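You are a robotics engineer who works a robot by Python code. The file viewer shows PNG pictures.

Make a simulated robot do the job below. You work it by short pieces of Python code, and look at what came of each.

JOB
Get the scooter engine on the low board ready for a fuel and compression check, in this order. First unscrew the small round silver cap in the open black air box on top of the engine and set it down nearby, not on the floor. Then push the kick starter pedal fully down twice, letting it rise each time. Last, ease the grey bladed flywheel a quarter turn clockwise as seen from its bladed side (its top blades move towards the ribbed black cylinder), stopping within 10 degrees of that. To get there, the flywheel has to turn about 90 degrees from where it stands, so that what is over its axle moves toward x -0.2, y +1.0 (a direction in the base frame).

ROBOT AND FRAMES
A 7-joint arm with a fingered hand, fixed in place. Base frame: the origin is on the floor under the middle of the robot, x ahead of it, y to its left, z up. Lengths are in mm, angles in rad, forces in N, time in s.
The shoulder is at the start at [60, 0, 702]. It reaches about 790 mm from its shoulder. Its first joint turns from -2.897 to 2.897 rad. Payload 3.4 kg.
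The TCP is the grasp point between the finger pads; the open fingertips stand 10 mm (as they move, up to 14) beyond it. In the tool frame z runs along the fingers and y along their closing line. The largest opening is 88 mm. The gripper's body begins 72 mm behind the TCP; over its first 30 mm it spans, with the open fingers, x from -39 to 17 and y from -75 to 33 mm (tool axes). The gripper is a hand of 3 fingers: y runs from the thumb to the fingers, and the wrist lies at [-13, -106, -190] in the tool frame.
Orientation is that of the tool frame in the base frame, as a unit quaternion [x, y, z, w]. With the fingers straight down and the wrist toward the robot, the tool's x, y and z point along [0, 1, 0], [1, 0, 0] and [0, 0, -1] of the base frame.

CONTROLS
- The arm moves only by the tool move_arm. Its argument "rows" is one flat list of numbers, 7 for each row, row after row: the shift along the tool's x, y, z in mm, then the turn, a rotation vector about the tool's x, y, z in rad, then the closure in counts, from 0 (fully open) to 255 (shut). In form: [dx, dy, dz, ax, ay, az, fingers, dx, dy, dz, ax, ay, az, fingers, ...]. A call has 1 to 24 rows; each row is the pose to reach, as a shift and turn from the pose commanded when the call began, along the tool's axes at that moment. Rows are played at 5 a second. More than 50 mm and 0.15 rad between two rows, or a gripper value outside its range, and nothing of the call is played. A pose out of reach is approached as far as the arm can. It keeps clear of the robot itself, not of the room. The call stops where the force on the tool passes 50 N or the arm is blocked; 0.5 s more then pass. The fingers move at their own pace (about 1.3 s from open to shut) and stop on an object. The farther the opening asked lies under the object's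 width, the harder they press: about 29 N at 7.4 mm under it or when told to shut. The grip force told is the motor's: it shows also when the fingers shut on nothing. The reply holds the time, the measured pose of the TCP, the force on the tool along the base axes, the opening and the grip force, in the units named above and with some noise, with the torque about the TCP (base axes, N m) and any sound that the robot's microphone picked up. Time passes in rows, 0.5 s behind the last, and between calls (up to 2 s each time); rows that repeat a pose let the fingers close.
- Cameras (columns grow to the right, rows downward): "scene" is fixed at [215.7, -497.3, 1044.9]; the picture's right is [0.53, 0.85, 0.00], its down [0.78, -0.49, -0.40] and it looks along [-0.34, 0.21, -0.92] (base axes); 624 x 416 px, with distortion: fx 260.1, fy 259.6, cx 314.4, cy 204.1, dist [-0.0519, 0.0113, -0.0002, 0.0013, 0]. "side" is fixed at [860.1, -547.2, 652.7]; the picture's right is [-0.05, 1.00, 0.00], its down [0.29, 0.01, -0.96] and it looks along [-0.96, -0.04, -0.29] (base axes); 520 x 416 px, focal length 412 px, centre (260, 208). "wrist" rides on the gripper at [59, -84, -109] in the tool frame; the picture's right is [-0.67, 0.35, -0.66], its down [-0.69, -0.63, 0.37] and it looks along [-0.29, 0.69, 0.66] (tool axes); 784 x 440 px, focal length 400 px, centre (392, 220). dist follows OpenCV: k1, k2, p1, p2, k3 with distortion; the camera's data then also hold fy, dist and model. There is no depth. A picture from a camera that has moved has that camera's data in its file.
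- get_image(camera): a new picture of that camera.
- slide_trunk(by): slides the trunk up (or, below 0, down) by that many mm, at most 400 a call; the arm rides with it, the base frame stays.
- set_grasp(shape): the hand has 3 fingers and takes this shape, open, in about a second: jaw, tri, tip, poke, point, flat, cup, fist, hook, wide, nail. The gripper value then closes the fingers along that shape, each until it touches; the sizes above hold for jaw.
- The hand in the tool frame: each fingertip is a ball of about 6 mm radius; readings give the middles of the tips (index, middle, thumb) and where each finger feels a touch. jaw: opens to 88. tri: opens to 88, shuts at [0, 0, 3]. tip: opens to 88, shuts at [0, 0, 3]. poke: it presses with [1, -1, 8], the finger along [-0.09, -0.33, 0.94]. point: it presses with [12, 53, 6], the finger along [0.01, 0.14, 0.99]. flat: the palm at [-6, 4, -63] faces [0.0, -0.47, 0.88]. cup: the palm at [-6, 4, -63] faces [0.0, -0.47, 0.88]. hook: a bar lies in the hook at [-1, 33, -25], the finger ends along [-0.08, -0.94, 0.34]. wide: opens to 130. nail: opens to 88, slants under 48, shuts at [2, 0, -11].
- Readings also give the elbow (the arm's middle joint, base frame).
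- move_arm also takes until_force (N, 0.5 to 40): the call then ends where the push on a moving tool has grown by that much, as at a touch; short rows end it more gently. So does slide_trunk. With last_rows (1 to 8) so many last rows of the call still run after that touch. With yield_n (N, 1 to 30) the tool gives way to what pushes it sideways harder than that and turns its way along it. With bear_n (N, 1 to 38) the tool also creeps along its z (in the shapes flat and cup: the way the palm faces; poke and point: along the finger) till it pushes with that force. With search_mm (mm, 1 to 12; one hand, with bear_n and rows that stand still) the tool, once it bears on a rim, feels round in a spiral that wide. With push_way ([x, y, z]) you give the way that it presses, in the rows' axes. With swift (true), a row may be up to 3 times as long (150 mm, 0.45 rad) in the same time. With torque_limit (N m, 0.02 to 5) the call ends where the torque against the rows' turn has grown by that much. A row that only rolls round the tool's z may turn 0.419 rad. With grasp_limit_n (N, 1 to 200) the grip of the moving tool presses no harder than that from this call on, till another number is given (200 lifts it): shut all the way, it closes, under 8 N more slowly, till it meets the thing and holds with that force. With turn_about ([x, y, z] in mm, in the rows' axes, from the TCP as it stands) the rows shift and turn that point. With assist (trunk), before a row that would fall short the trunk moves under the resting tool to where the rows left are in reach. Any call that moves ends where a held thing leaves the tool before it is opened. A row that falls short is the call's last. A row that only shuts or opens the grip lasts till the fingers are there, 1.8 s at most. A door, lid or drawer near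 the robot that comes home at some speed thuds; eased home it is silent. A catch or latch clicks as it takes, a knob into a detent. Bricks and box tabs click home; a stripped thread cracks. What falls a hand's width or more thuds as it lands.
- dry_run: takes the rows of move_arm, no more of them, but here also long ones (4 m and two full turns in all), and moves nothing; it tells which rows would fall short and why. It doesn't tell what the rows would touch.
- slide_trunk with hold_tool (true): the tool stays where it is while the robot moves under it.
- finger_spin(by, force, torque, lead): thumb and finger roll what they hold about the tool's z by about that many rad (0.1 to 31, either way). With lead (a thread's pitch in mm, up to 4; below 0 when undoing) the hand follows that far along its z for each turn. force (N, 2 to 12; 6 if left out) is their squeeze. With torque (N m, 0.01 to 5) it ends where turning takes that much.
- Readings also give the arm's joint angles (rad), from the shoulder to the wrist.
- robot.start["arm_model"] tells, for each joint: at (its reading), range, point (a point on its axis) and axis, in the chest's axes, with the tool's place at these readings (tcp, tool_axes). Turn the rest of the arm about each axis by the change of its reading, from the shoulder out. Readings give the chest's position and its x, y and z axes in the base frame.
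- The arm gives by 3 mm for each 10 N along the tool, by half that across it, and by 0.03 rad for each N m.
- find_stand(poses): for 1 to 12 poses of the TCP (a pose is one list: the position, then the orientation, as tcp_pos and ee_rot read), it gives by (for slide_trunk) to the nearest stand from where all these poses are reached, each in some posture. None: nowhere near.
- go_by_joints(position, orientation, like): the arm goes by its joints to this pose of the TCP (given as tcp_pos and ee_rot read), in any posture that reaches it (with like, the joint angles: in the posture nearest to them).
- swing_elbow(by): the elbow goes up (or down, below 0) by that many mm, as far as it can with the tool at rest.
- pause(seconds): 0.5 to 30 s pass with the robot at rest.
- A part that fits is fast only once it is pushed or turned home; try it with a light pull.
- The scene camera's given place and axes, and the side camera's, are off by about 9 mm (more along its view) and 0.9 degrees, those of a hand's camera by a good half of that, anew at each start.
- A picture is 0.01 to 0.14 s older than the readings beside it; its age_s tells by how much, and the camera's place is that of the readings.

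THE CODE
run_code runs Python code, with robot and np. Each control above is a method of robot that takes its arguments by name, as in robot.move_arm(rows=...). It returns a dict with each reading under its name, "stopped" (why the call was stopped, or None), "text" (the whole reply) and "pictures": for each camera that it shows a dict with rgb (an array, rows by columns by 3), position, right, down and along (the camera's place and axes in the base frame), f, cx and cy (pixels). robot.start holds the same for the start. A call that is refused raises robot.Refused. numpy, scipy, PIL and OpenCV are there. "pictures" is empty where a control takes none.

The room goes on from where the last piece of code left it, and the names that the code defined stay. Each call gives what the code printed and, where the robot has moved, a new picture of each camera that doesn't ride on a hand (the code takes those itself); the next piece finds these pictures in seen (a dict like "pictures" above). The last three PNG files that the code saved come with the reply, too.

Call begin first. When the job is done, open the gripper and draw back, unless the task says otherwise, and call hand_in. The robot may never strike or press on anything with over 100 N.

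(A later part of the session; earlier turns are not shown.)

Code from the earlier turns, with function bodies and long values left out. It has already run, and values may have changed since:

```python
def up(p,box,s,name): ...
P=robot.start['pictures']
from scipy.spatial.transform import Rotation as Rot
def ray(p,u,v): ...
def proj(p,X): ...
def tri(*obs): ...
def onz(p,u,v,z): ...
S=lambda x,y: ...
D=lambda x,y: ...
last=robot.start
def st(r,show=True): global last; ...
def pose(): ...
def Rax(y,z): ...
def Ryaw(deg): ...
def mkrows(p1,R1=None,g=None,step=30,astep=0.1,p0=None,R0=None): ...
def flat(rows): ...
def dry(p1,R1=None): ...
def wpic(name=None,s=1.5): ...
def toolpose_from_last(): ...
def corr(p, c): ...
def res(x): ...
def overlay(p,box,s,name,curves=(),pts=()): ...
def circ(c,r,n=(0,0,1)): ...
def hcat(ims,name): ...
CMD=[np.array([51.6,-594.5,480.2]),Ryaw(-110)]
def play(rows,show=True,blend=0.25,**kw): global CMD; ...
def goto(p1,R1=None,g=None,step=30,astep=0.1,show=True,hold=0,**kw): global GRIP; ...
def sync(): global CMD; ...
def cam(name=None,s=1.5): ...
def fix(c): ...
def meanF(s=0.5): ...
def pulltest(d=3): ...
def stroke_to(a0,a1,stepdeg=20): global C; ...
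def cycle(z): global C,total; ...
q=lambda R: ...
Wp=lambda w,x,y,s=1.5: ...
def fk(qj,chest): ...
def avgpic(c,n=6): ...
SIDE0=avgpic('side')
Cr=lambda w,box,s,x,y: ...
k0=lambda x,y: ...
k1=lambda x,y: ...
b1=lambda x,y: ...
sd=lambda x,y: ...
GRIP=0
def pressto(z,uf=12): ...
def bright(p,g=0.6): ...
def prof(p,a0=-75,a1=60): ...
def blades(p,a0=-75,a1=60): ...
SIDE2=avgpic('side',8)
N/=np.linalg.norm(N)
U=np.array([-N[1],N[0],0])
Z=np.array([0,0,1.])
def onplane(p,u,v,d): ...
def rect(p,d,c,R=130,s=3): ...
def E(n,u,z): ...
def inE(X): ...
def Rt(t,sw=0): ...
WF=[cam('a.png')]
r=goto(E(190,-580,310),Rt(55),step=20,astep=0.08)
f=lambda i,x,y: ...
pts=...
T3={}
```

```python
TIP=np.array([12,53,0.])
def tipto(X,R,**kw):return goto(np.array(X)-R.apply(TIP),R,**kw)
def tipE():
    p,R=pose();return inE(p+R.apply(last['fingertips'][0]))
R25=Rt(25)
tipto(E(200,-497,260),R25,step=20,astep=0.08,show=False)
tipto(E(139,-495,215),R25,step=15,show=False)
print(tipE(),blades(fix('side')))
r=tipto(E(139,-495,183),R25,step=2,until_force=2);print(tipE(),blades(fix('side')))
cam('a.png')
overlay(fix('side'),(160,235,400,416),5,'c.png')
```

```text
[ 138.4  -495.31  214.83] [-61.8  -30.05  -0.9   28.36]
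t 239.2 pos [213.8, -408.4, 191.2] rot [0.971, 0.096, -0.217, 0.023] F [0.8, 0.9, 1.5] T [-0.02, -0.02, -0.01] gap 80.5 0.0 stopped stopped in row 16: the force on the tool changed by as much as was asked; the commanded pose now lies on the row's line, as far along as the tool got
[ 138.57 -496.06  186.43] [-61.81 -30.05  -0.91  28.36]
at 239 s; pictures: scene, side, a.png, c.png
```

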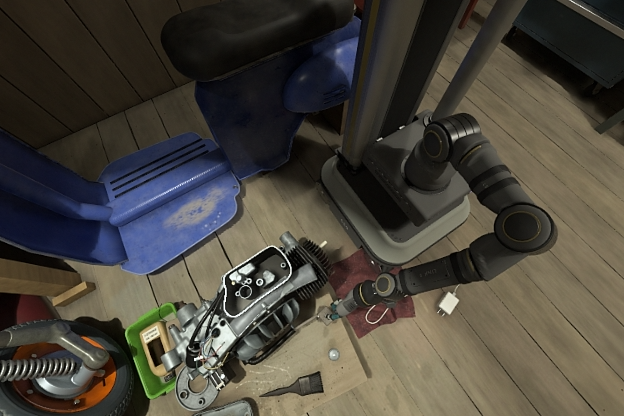

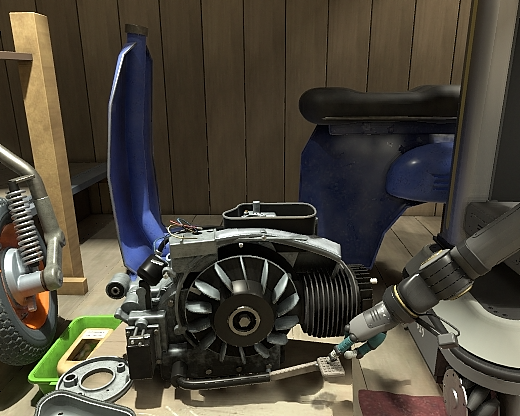

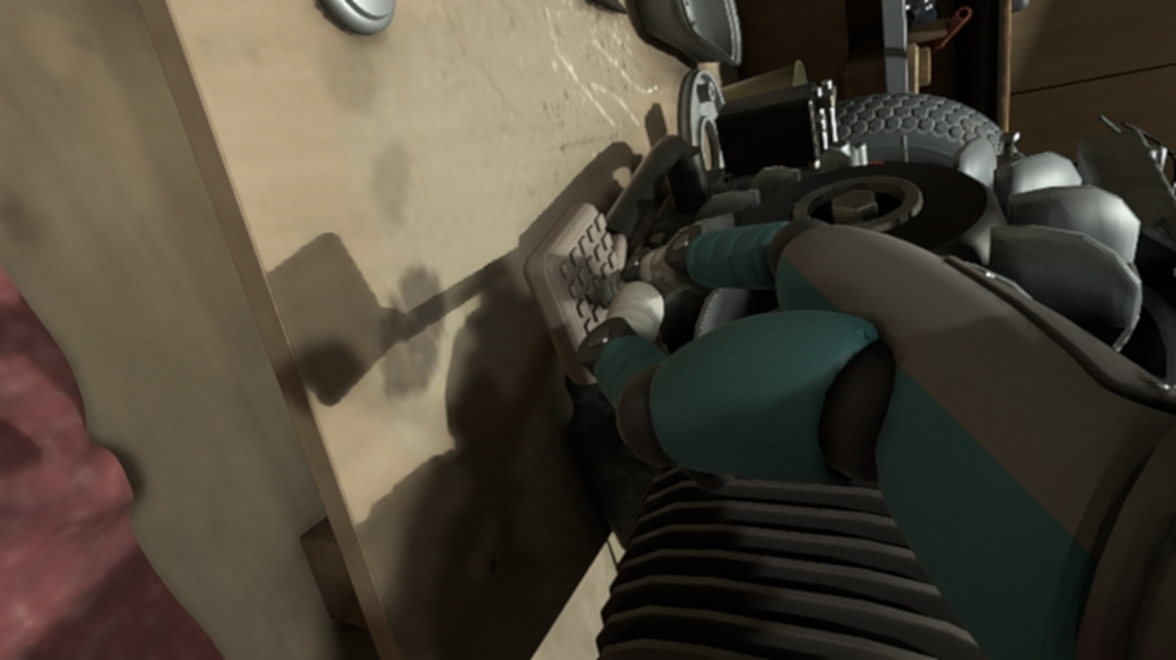

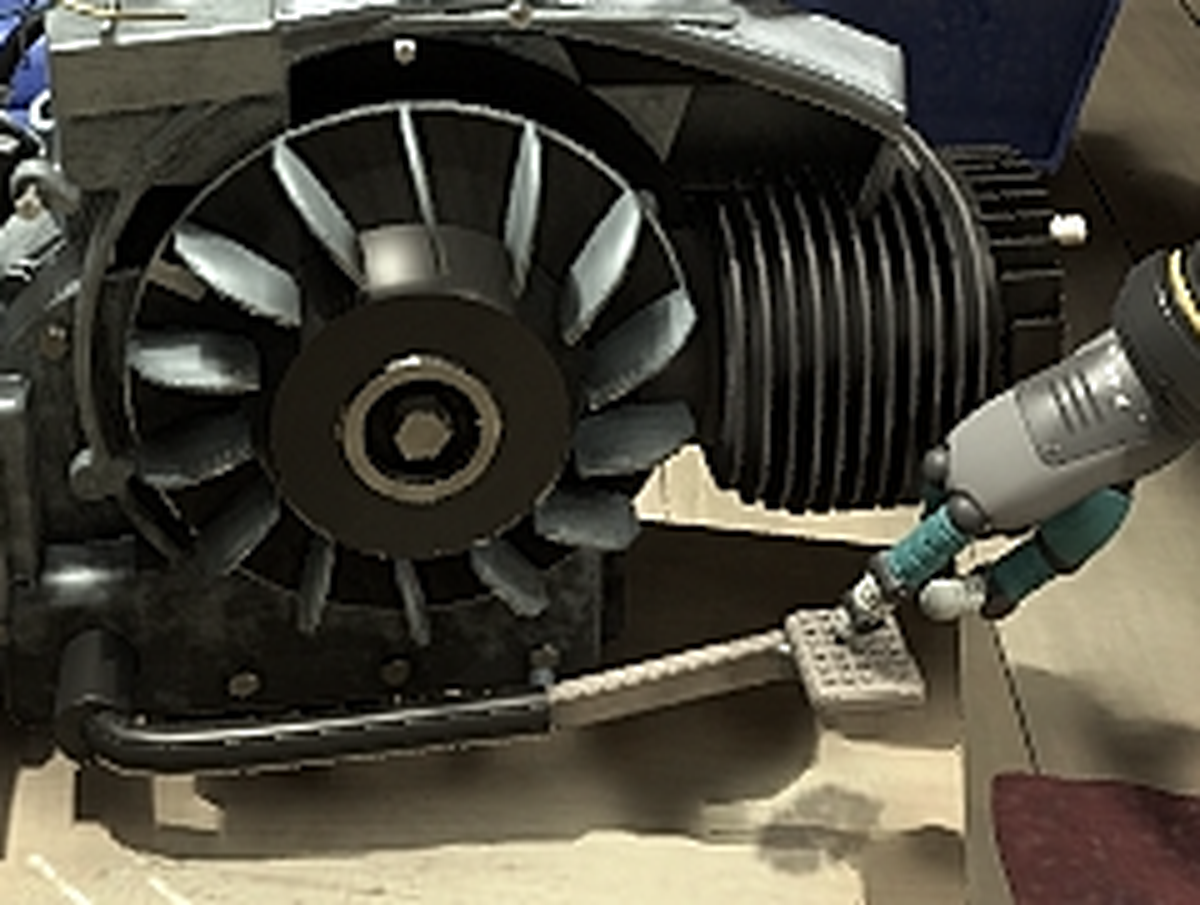

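```python
c0=CMD[0].copy()
r=goto(c0+[0,0,-21],R25,step=5.3);print(r['text']);print(tipE(),blades(fix('side')))
sa=avgpic('side',3)
r=goto(c0+[0,0,25],R25,step=6);print(tipE(),blades(fix('side')))
sb2=avgpic('side',3)
hcat([overlay(bright(s),(175,245,355,405),4.5,None) for s in (sa,sb2)],'a.png')
```

```text
t 240.5 pos [215.7, -410.8, 175.5] rot [0.972, 0.098, -0.21, 0.031] F [-0.8, -1.0, 8.7] T [-0.56, -0.2, -0.06] gap 0.3 0.1 stopped None
time_s: 240.5
tcp_pos: [215.7, -410.8, 175.5]
ee_rot: [0.972, 0.098, -0.21, 0.031]
contact_force: [-0.8, -1.0, 8.7]
torque: [-0.56, -0.2, -0.06]
finger_gap: 0.3
finger_force: 0.1
shape: point
fingertips: [[9.4, 57.1, -1.6], [-7.5, -6.7, -48.2], [14.7, 26.2, -23.1]]
touch: [[12.8, 61.0, 0.9], -, -]
joint angles: [0.215, 1.353, -0.78, 1.848, 0.175, -0.072, 0.66]
elbow: [308.4, -78.7, 575.3]
joints allow a turn about the tool's z of: [1.92, -0.873]
trunk travel left (down, up): [-17.0, 573.0]
chest position: [0.5, 0.8, 542.0]
chest axes: [[1.0, 0.0, 0.0006], [0.0, 1.0, -0.0006], [-0.0006, 0.0006, 1.0]]
[ 138.63 -502.74  174.15] [-51.96 -21.69   7.46  36.59]
t 242.6 pos [212.5, -407.6, 217.6] rot [0.971, 0.101, -0.214, 0.02] F [0.3, 0.3, 0.8] T [0.02, 0.03, -0.02] gap 0.3 0.0 stopped None
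[ 137.7  -494.48  211.74] [-51.92 -21.69   7.47  36.62]
at 243 s; pictures: scene, side, a.png
```

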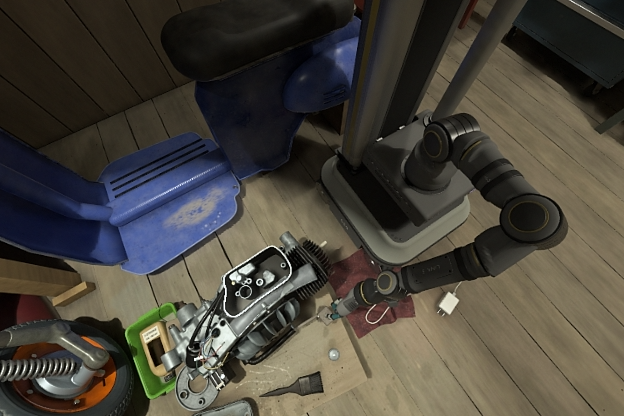

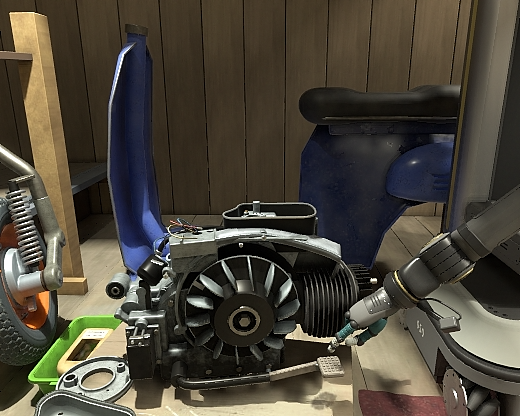

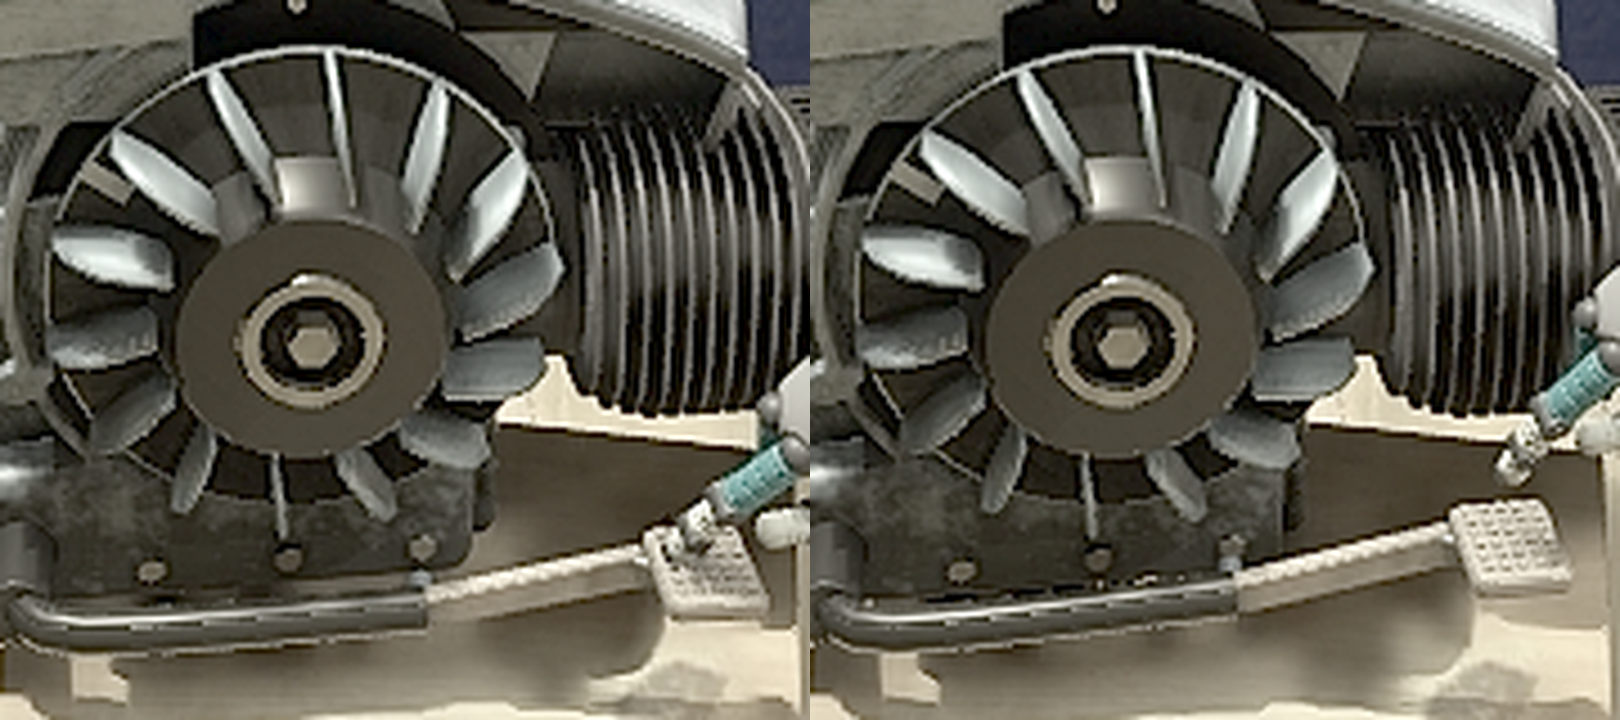

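```python
from scipy.interpolate import CubicSpline
PITCH=360/14
b0=blades(SIDE0);cs=CubicSpline(b0,PITCH*np.arange(-2,3))
PHI=34.5
def phi(p=None,guess=None,lo=-55,hi=35):
    if p is None:p=fix('side')
    if guess is None:guess=PHI
    b=blades(p);b=b[(b>lo)&(b<hi)];t=cs(b)
    v=guess+((t-guess+PITCH/2)%PITCH-PITCH/2)
    return float(np.median(v)),v
print(phi(SIDE0,0),phi(SIDE2,27),phi(sb2,34))
AX=np.array([-640,246.5])
def FW(n,r,a):
    a=np.radians(a);return E(n,AX[0]+r*np.sin(a),AX[1]+r*np.cos(a))
def tipP():
    t=tipE();d=t[1:]-AX;return np.array([t[0],np.hypot(*d),np.degrees(np.arctan2(d[0],d[1]))])
R60=Rt(60)
tipto(E(165,-520,275),Rt(45),step=15,astep=0.08,show=False)
r=tipto(FW(105,88,73.8),R60,step=12,astep=0.08,until_force=4);print(tipP(),r['joint angles'],phi())
w=cam();overlay(bright(w,0.7),(200,80,600,440),3,'a.png',pts=[(FW(64,88,73.8),'red'),(FW(80,88,73.8),'lime')])
overlay(bright(fix('side')),(170,235,400,405),5,'c.png')
```

```text
(0.0, array([ 0.,  0., -0.])) (27.176142592290926, array([27.22, 27.06, 27.18])) (34.46027593146708, array([34.71, 34.46, 34.44]))
t 247.5 pos [199.0, -472.4, 281.1] rot [0.862, 0.09, -0.496, 0.05] F [0.1, 0.1, -0.8] T [0.0, -0.02, -0.04] gap 0.3 0.0 stopped None
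[106.35  87.96  74.38] [0.115, 1.553, -1.084, 1.534, -0.037, 0.529, 0.592] (34.46148933872996, array([34.71, 34.46, 34.44]))
at 248 s; pictures: scene, side, a.png, c.png
```

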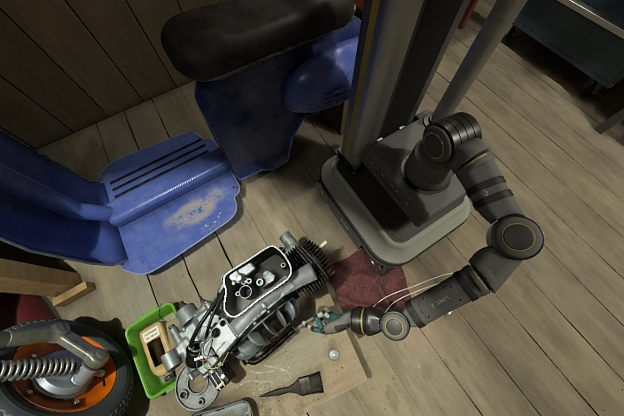

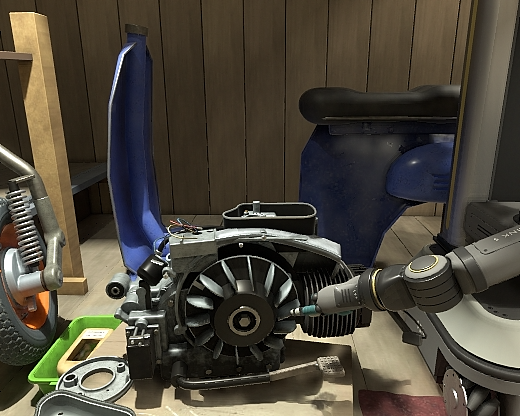

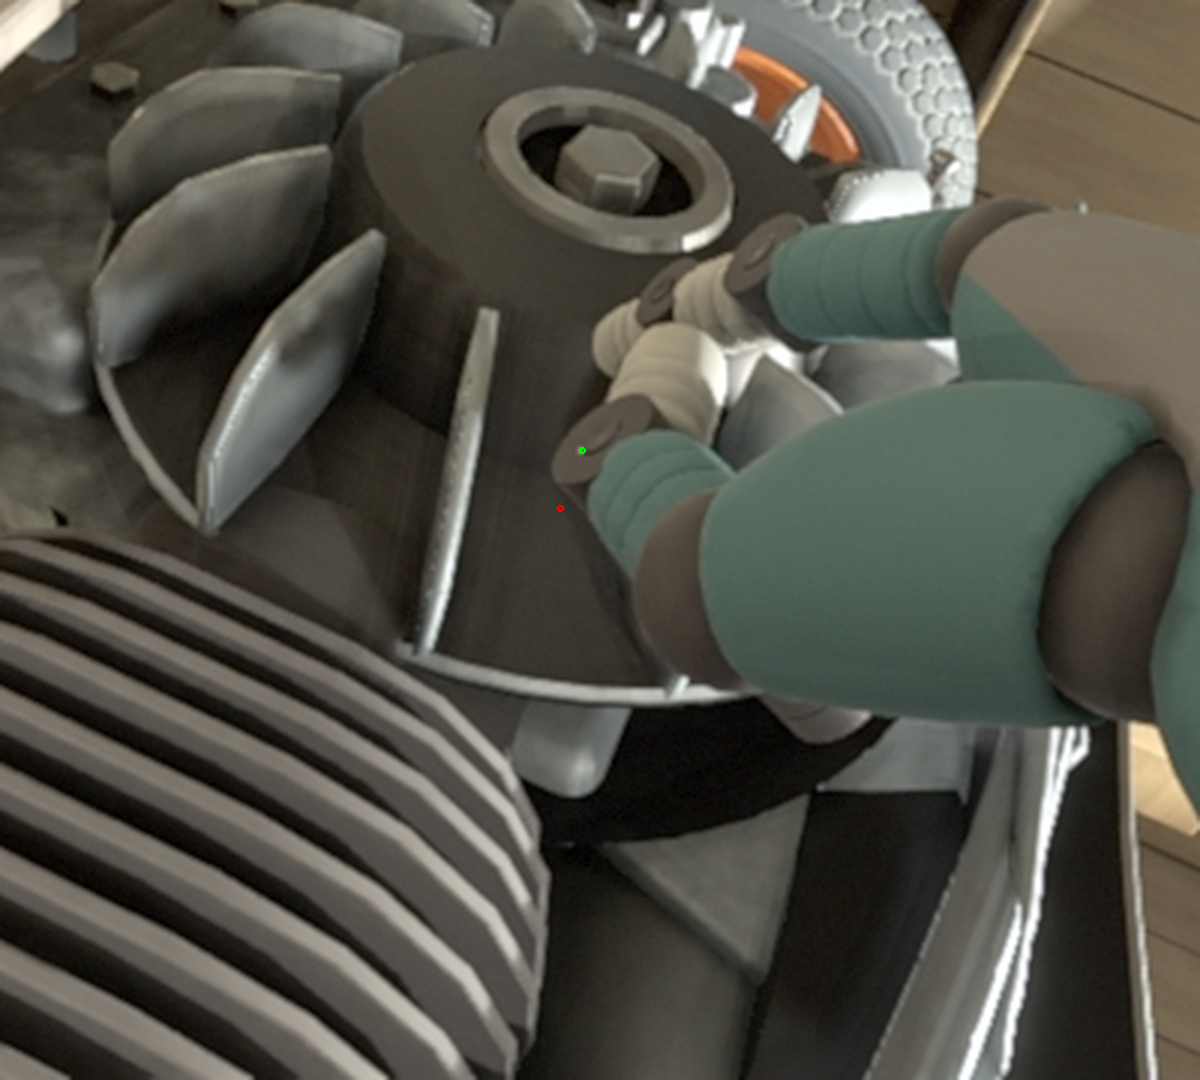

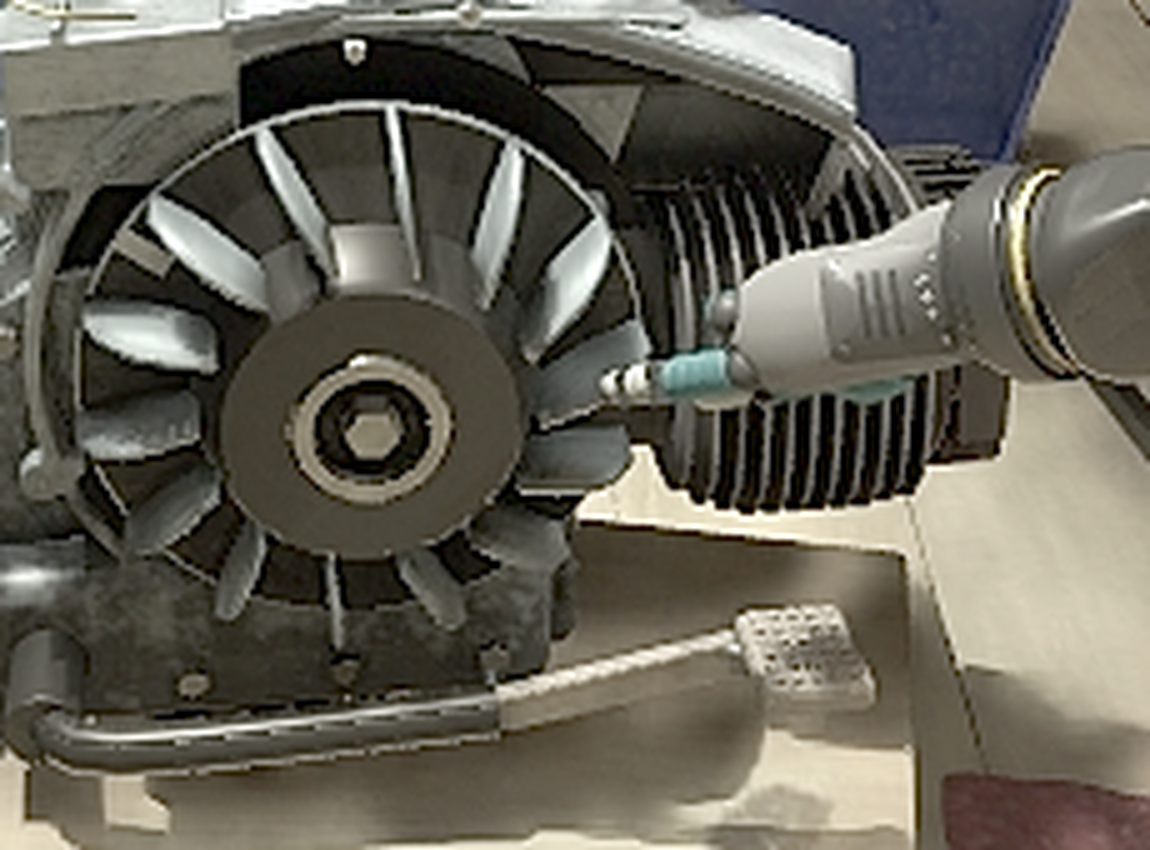

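```python
r=tipto(FW(62,86,74.5),R60,step=4,until_force=3);print(tipP(),phi(),r.get('touch'))
def arc(a0,a1,n=62,rad=86,da=2.0,R=None,**kw):
    R=R or R60
    k=int(max(1,np.ceil(abs(a1-a0)/da)));rows=[]
    for a in np.linspace(a0,a1,k+1)[1:]:
        X=FW(n,rad,a)-R.apply(TIP)
        rows.append(list(CMD[1].inv().apply(X-CMD[0]))+list((CMD[1].inv()*R).as_rotvec())+[GRIP])
    return play(rows,False,**kw)
if not r['stopped']:
    a=74.5
    for a1 in (68,63,58):
        r=arc(a,a1,until_force=6);a=a1
        PHI,v=phi();print(a1,tipP(),v,inE(r['contact_force']),r.get('touch'),r['stopped'])
        if r['stopped']:break
w=cam();overlay(bright(w,0.7),(200,80,600,440),3,'a.png')
overlay(bright(fix('side')),(170,235,400,405),5,'c.png')
```

```text
t 250.2 pos [154.9, -483.0, 279.2] rot [0.862, 0.09, -0.496, 0.05] F [0.3, 0.2, -0.7] T [0.02, 0.0, 0.02] gap 0.3 0.1 stopped None
[61.02 85.95 75.32] (34.463159879243634, array([34.71, 34.46, 34.44])) None
68 [61.83 86.27 69.13] [32.7  32.59 32.64 32.68] [-0.84  0.89  0.3 ] [[7.0, 52.5, -19.7], None, None] None
63 [61.64 87.33 62.8 ] [28.13 28.08 28.14] [-0.76  0.77 -0.8 ] [[6.4, 55.2, -19.2], None, None] None
58 [61.28 86.36 57.87] [23.53 23.47 23.48] [ 0.09  1.92 -0.3 ] [[8.0, 55.7, -16.9], None, None] None
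at 254 s; pictures: scene, side, a.png, c.png
```

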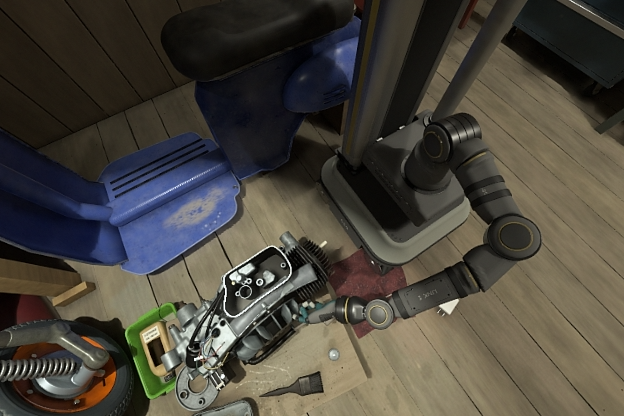

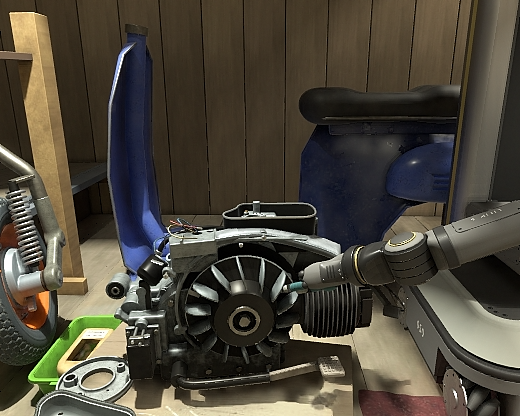

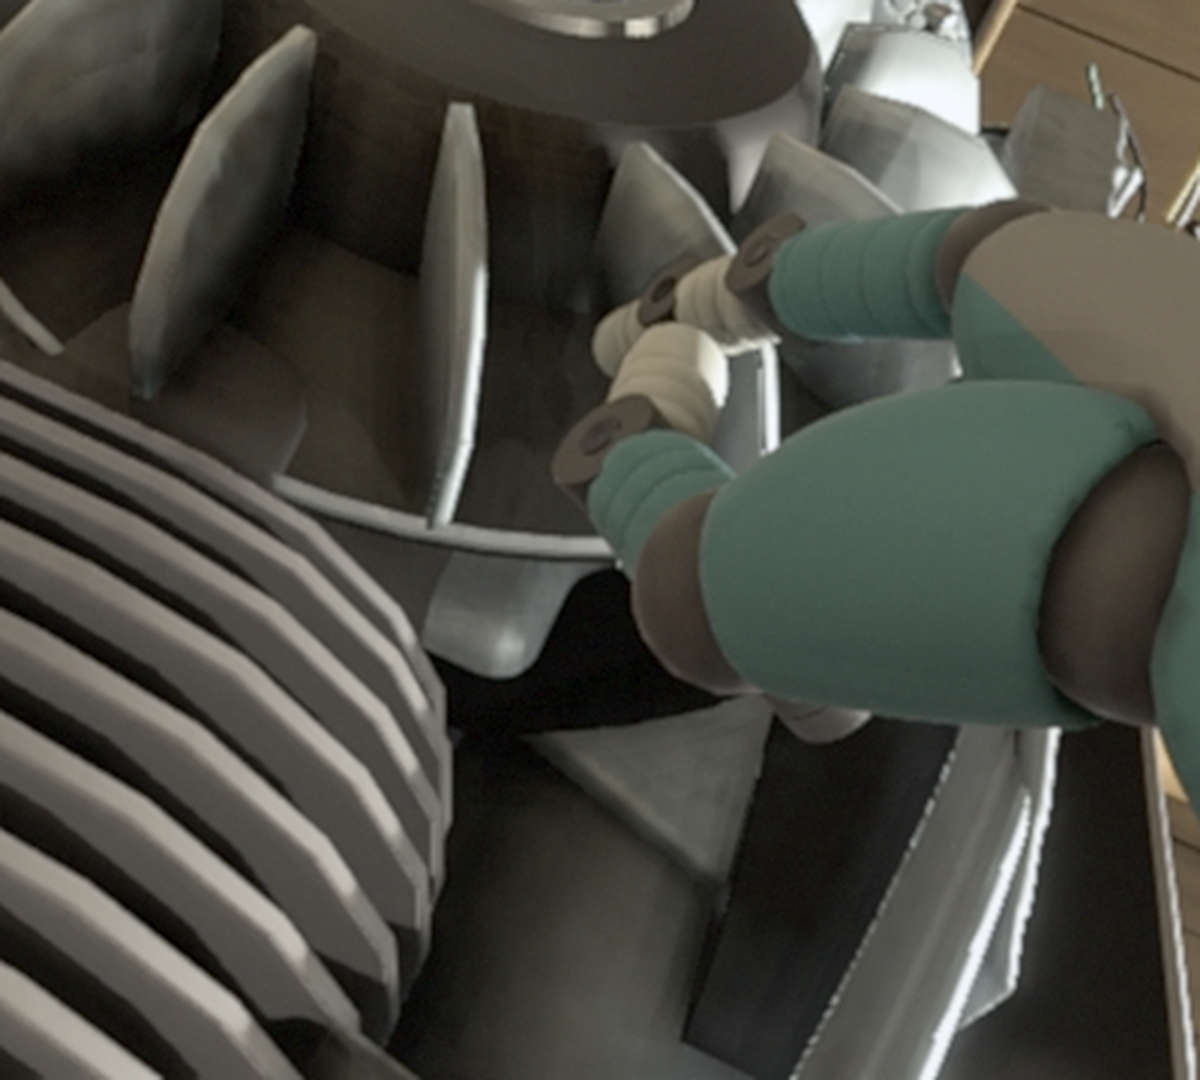

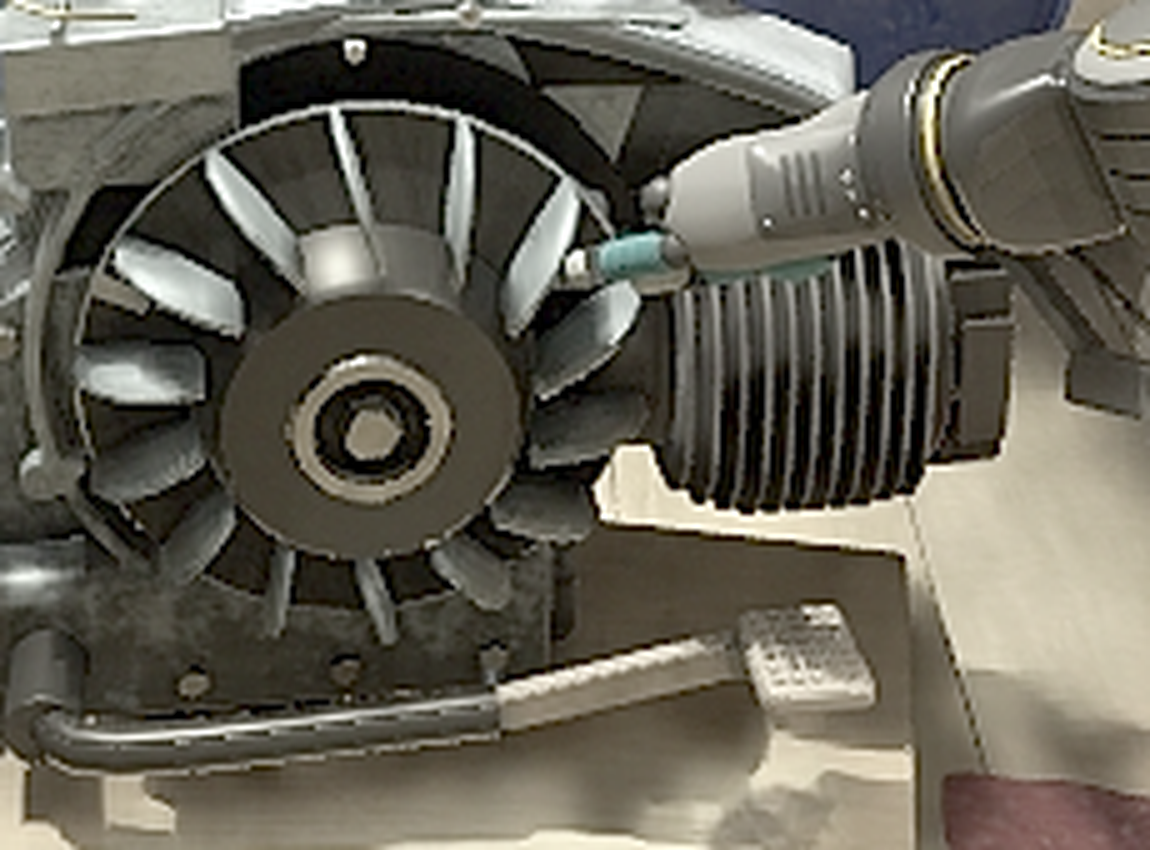

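```python
for i in range(8):
    if PHI<1.2:break
    d=min(6,PHI-0.5)
    r=arc(a,a-d,until_force=6);a-=d
    PHI,v=phi(guess=PHI-d,hi=20);print('%.1f'%a,tipP(),v,inE(r['contact_force']),r.get('touch'),r['stopped'])
    if r['stopped']:break
s=avgpic('side',3)
hcat([overlay(bright(x),(175,245,305,375),6,None) for x in (SIDE0,s)],'a.png')
```

```text
52.0 [61.19 86.49 52.14] [17.69 17.41 17.57] [ 0.3   0.96 -0.9 ] [[8.8, 55.5, -15.1], None, None] None
46.0 [61.07 87.89 46.03] [12.31 12.21 12.18] [-0.07  1.65 -0.6 ] [[9.7, 56.4, -14.7], None, None] None
40.0 [62.08 86.09 40.31] [6.76 6.68 6.68] [-0.88  0.69 -1.6 ] [[8.8, 58.4, -2.5], None, None] None
34.0 [60.52 86.39 34.45] [1.11 1.03] [ 0.85  0.64 -0.7 ] [[9.5, 58.3, -3.0], None, None] None
at 258 s; pictures: scene, side, a.png
```

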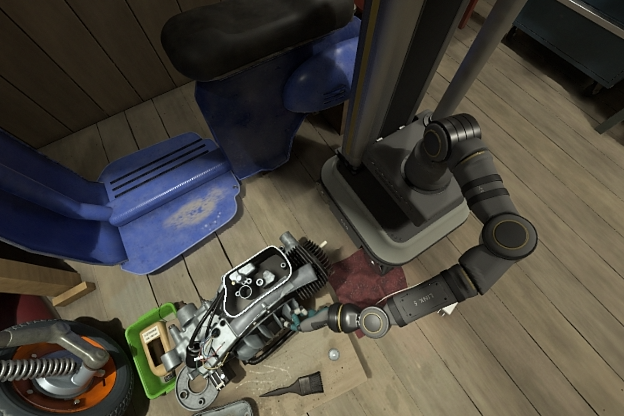

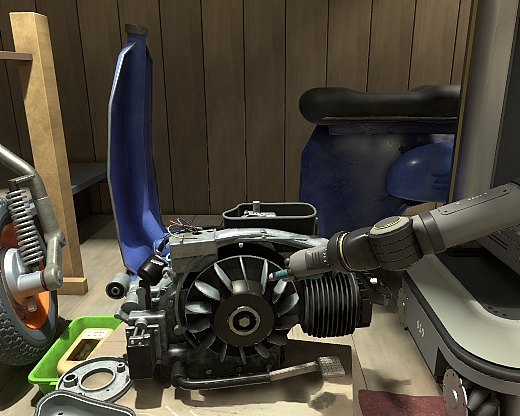

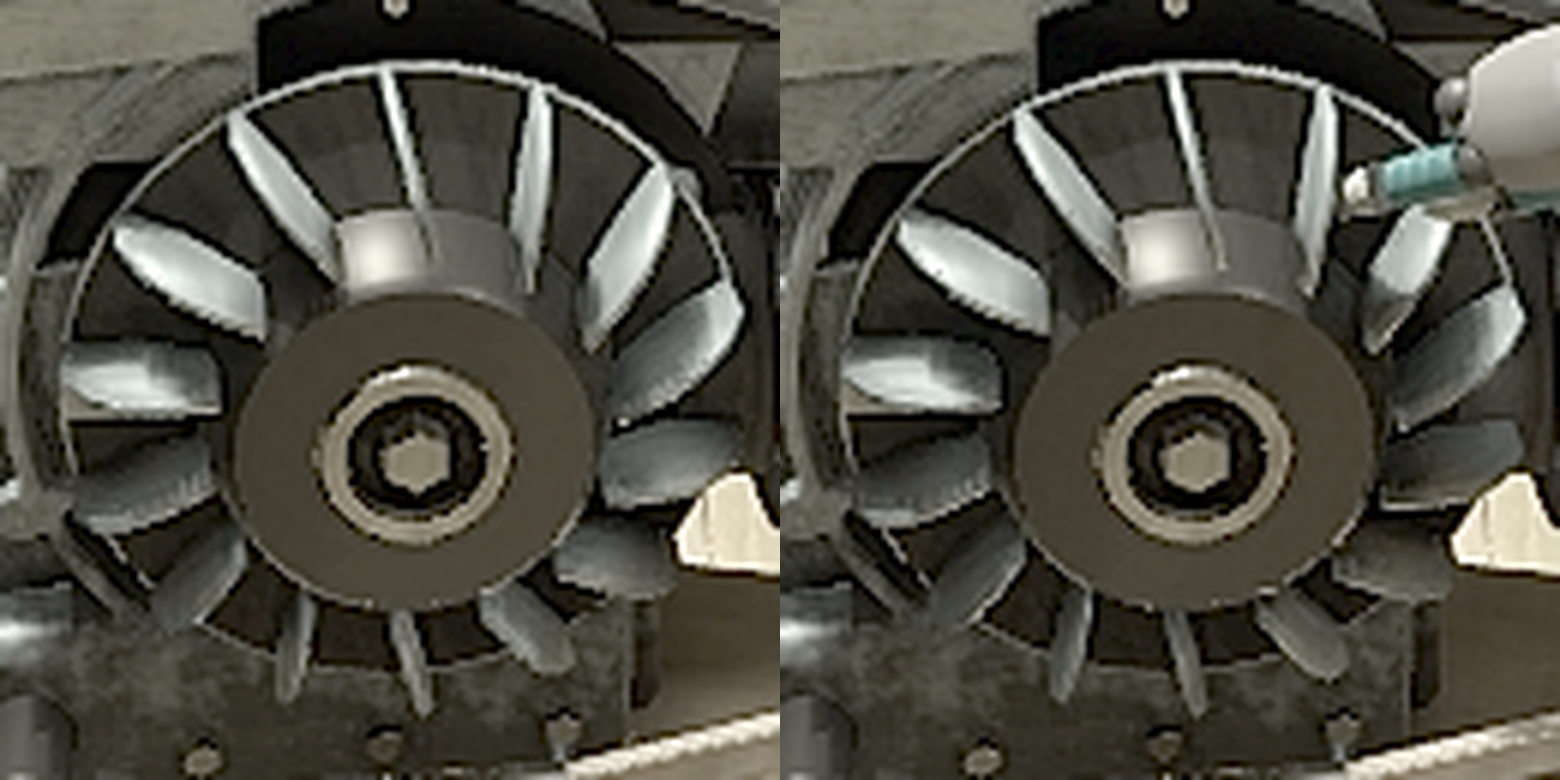

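```python
for a1 in (42,49,56,64,72,80,88,96):
    r=arc(a,a1,until_force=6);d=a1-a;a=a1
    PHI,v=phi(guess=PHI+d*0.7,hi=20);print('%.1f'%a,tipP(),v,inE(r['contact_force']),r.get('touch'),r['stopped'])
    if r['stopped']:break
overlay(bright(avgpic('side',3)),(170,235,400,405),5,'c.png')
```

```text
42.0 [61.67 86.49 41.53] [0.62 0.5 ] [0.33 0.14 0.  ] None None
49.0 [62.22 85.7  48.67] [0.63 0.5 ] [-0.17  0.65  0.6 ] None None
56.0 [62.67 86.5  55.58] [5.9  5.83] [ 0.32 -2.41  0.3 ] [[14.0, 50.0, 0.8], None, None] None
64.0 [62.5  87.37 63.7 ] [14.84 14.78 14.82] [ 0.09 -1.55  1.7 ] [[13.3, 49.3, 1.7], None, None] None
72.0 [60.61 87.   72.51] [22.27 22.12] [-0.65  0.34  1.9 ] [[14.7, 49.3, 3.0], None, None] None
80.0 [61.73 87.72 79.35] [30.05 29.94] [ 0.72 -0.96  0.9 ] [[14.4, 49.9, 2.3], None, None] None
88.0 [62.53 87.73 87.39] [38.48 38.37 38.44] [ 0.13 -0.84  1.3 ] [[16.1, 50.6, 2.4], None, None] None
96.0 [61.63 84.93 94.02] [46.21 45.91] [-0.08  0.63  1.6 ] [[15.4, 54.3, 3.0], None, None] None
at 269 s; pictures: scene, side, c.png
```

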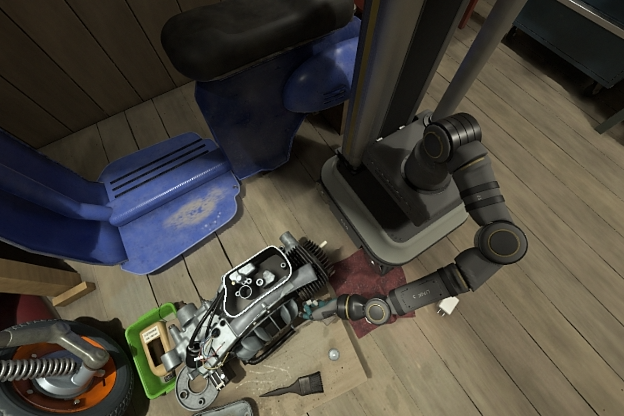

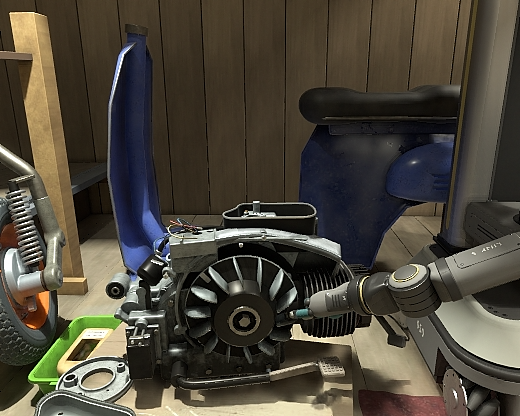

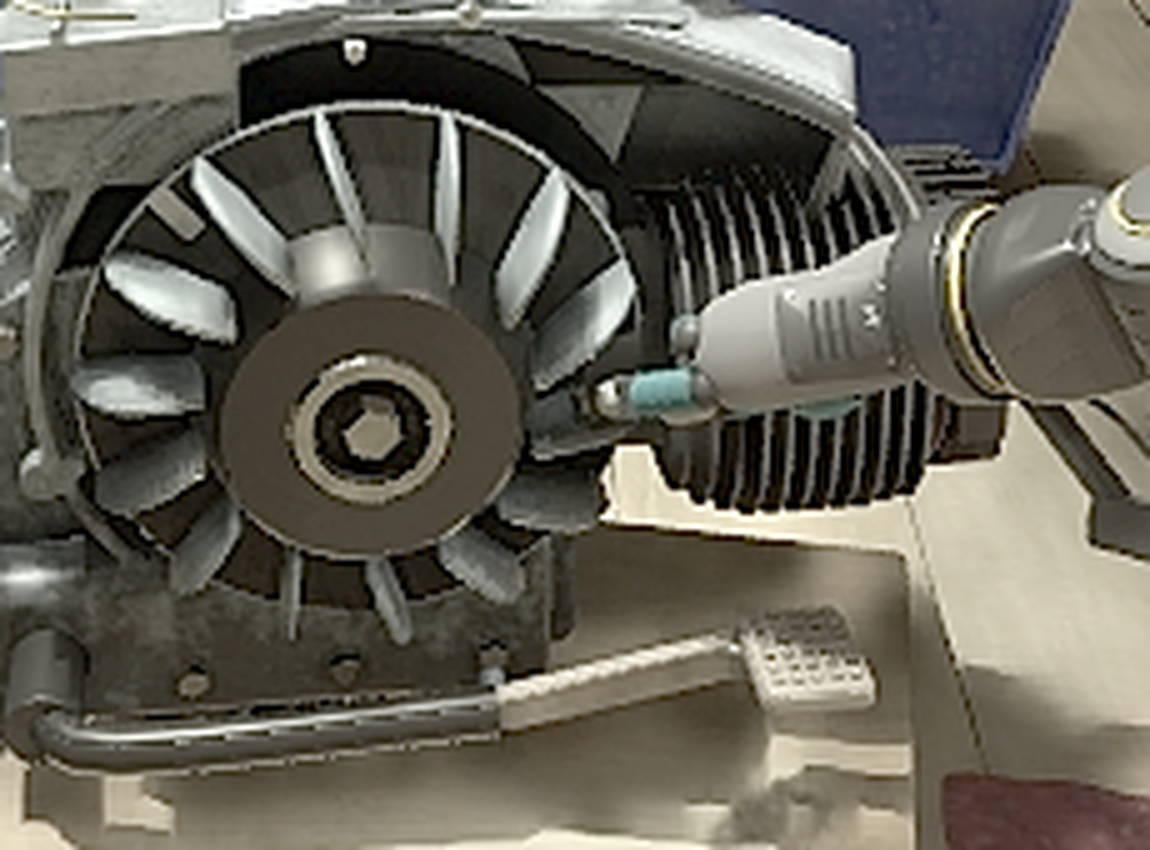

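```python
arc(96,91)
r=tipto(FW(100,88,90),R60,step=6,show=False);print(tipP(),phi())
arc(90,37,n=100,rad=88,da=5)
r=tipto(FW(62,86,37),R60,step=4,until_force=3);print(tipP(),phi(hi=20),r.get('touch'))
a=37
if not r['stopped']:
    for i in range(12):
        if PHI>89.2:break
        d=8 if PHI<78 else min(5,90-PHI)
        r=arc(a,a+d,until_force=6);a+=d
        PHI,v=phi(guess=PHI+d*0.6,hi=20);print('%.1f'%a,tipP(),v,inE(r['contact_force']),r.get('touch'),r['stopped'])
        if r['stopped']:break
overlay(bright(avgpic('side',3)),(170,235,400,405),5,'c.png')
```

```text
[100.95  90.99  91.05] (46.29878236841362, array([46.41, 46.2 , 46.3 ]))
t 277.4 pos [161.1, -513.0, 325.8] rot [0.862, 0.085, -0.498, 0.048] F [-0.4, 0.2, 0.3] T [0.0, -0.03, 0.02] gap 80.6 0.1 stopped None
[61.09 86.51 37.98] (46.305747871441, array([46.41, 46.2 ])) None
45.0 [61.96 85.78 44.28] [46.41 46.21] [-0.32 -1.06  1.  ] [[13.6, 48.8, 1.1], None, None] None
53.0 [61.63 85.48 52.7 ] [54.54 54.54] [ 0.02 -0.92  0.2 ] [[14.2, 49.9, 0.9], None, None] None
61.0 [62.61 86.44 61.36] [62.97 52.48 62.74 62.77] [ 0.78 -0.67  0.8 ] [[15.1, 49.1, 1.9], None, None] None
69.0 [61.64 85.17 69.44] [70.89 60.24 70.61 70.79] [0.  0.  1.6] [[15.0, 49.6, 1.9], None, None] None
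77.0 [61.72 87.3  76.89] [78.27 78.19] [ 0.6  -1.04  1.2 ] [[15.2, 50.5, 2.0], None, None] None
82.0 [62.81 85.74 82.25] [83.39 72.14 83.37] [-0.26 -0.76  1.4 ] [[14.9, 52.3, 2.4], None, None] None
87.0 [63.01 87.17 87.76] [89.09 89.   77.7  89.04] [1.43 0.52 1.1 ] [[16.1, 50.3, 2.2], None, None] None
88.0 [60.66 85.38 88.11] [89.84 89.62 89.69] [-0.43  0.9   0.4 ] [[15.8, 53.2, 3.5], None, None] None
at 288 s; pictures: scene, side, c.png
```

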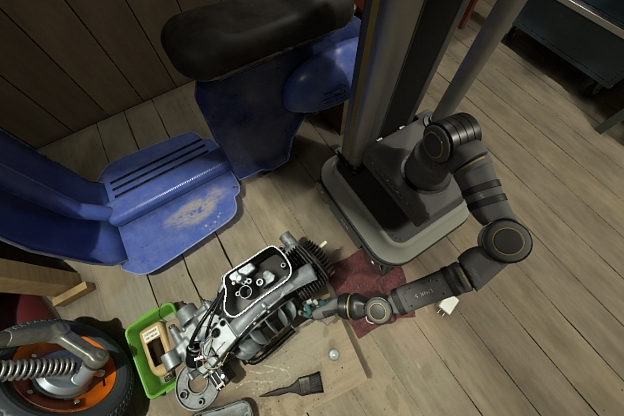

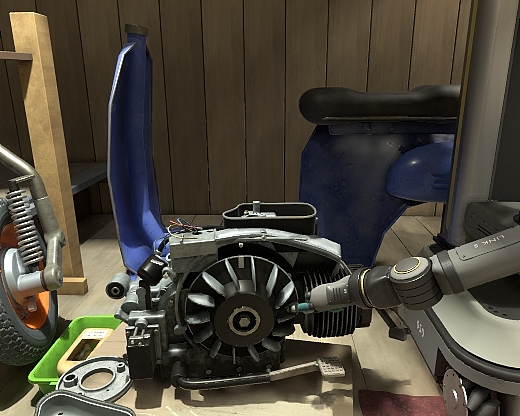

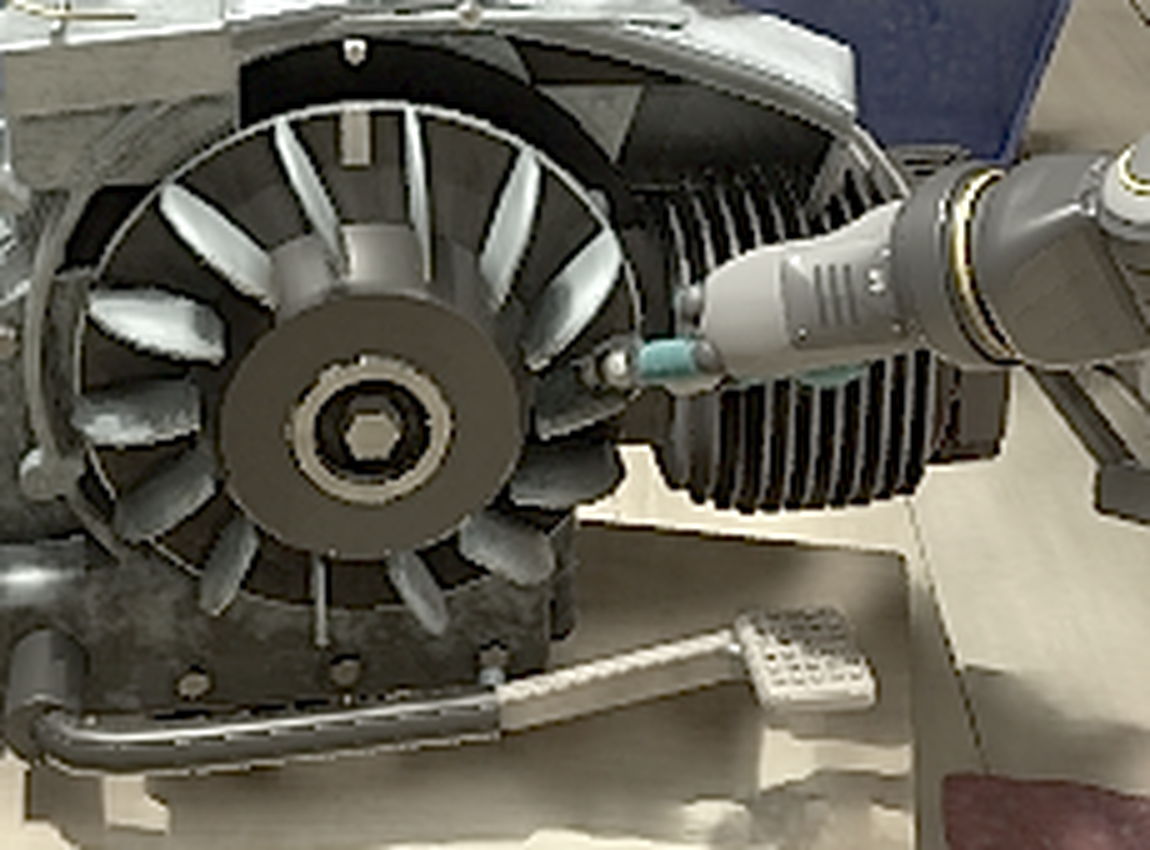

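```python
arc(a,83.5)
r=tipto(FW(105,88,82),R60,step=6,show=False);print(tipP(),phi(guess=90))
r=tipto(E(190,-500,340),Rt(40),step=15,astep=0.08,show=False)
r=goto([330,-380,480],Ryaw(-70),step=20,astep=0.08)
r=st(robot.set_grasp(shape='jaw'));GRIP=0
r=st(robot.pause(seconds=3))
SF=avgpic('side',5);SCF=avgpic('scene',4);print(phi(SF,90))
hcat([overlay(bright(x,0.7),(110,180,390,416),3,None) for x in (P['side'],SF)],'a.png')
hcat([overlay(x,(110,220,480,416),2.4,None) for x in (P['scene'],SCF)],'b.png')
cam('c.png')
```

```text
[104.76  88.3   80.91] (89.7099204319122, array([89.79, 89.65, 78.42, 89.77]))
t 295.6 pos [328.2, -379.8, 481.4] rot [0.985, 0.172, 0.001, -0.001] F [0.4, -0.3, -0.2] T [0.01, 0.0, -0.01] gap 0.0 0.1 stopped None
t 296.5 pos [328.1, -379.8, 481.4] rot [0.985, 0.172, 0.001, -0.002] F [1.1, 0.2, 0.1] T [-0.01, -0.02, 0.02] gap 81.2 0.2 stopped None
t 299.6 pos [328.1, -379.8, 481.4] rot [0.985, 0.172, 0.001, -0.002] F [0.1, 0.3, 0.3] T [-0.01, -0.01, 0.0] gap 82.6 0.1 stopped None
(89.70573202338676, array([89.81, 89.65, 78.42, 89.76]))
at 300 s; pictures: scene, side, a.png, b.png, c.png
```

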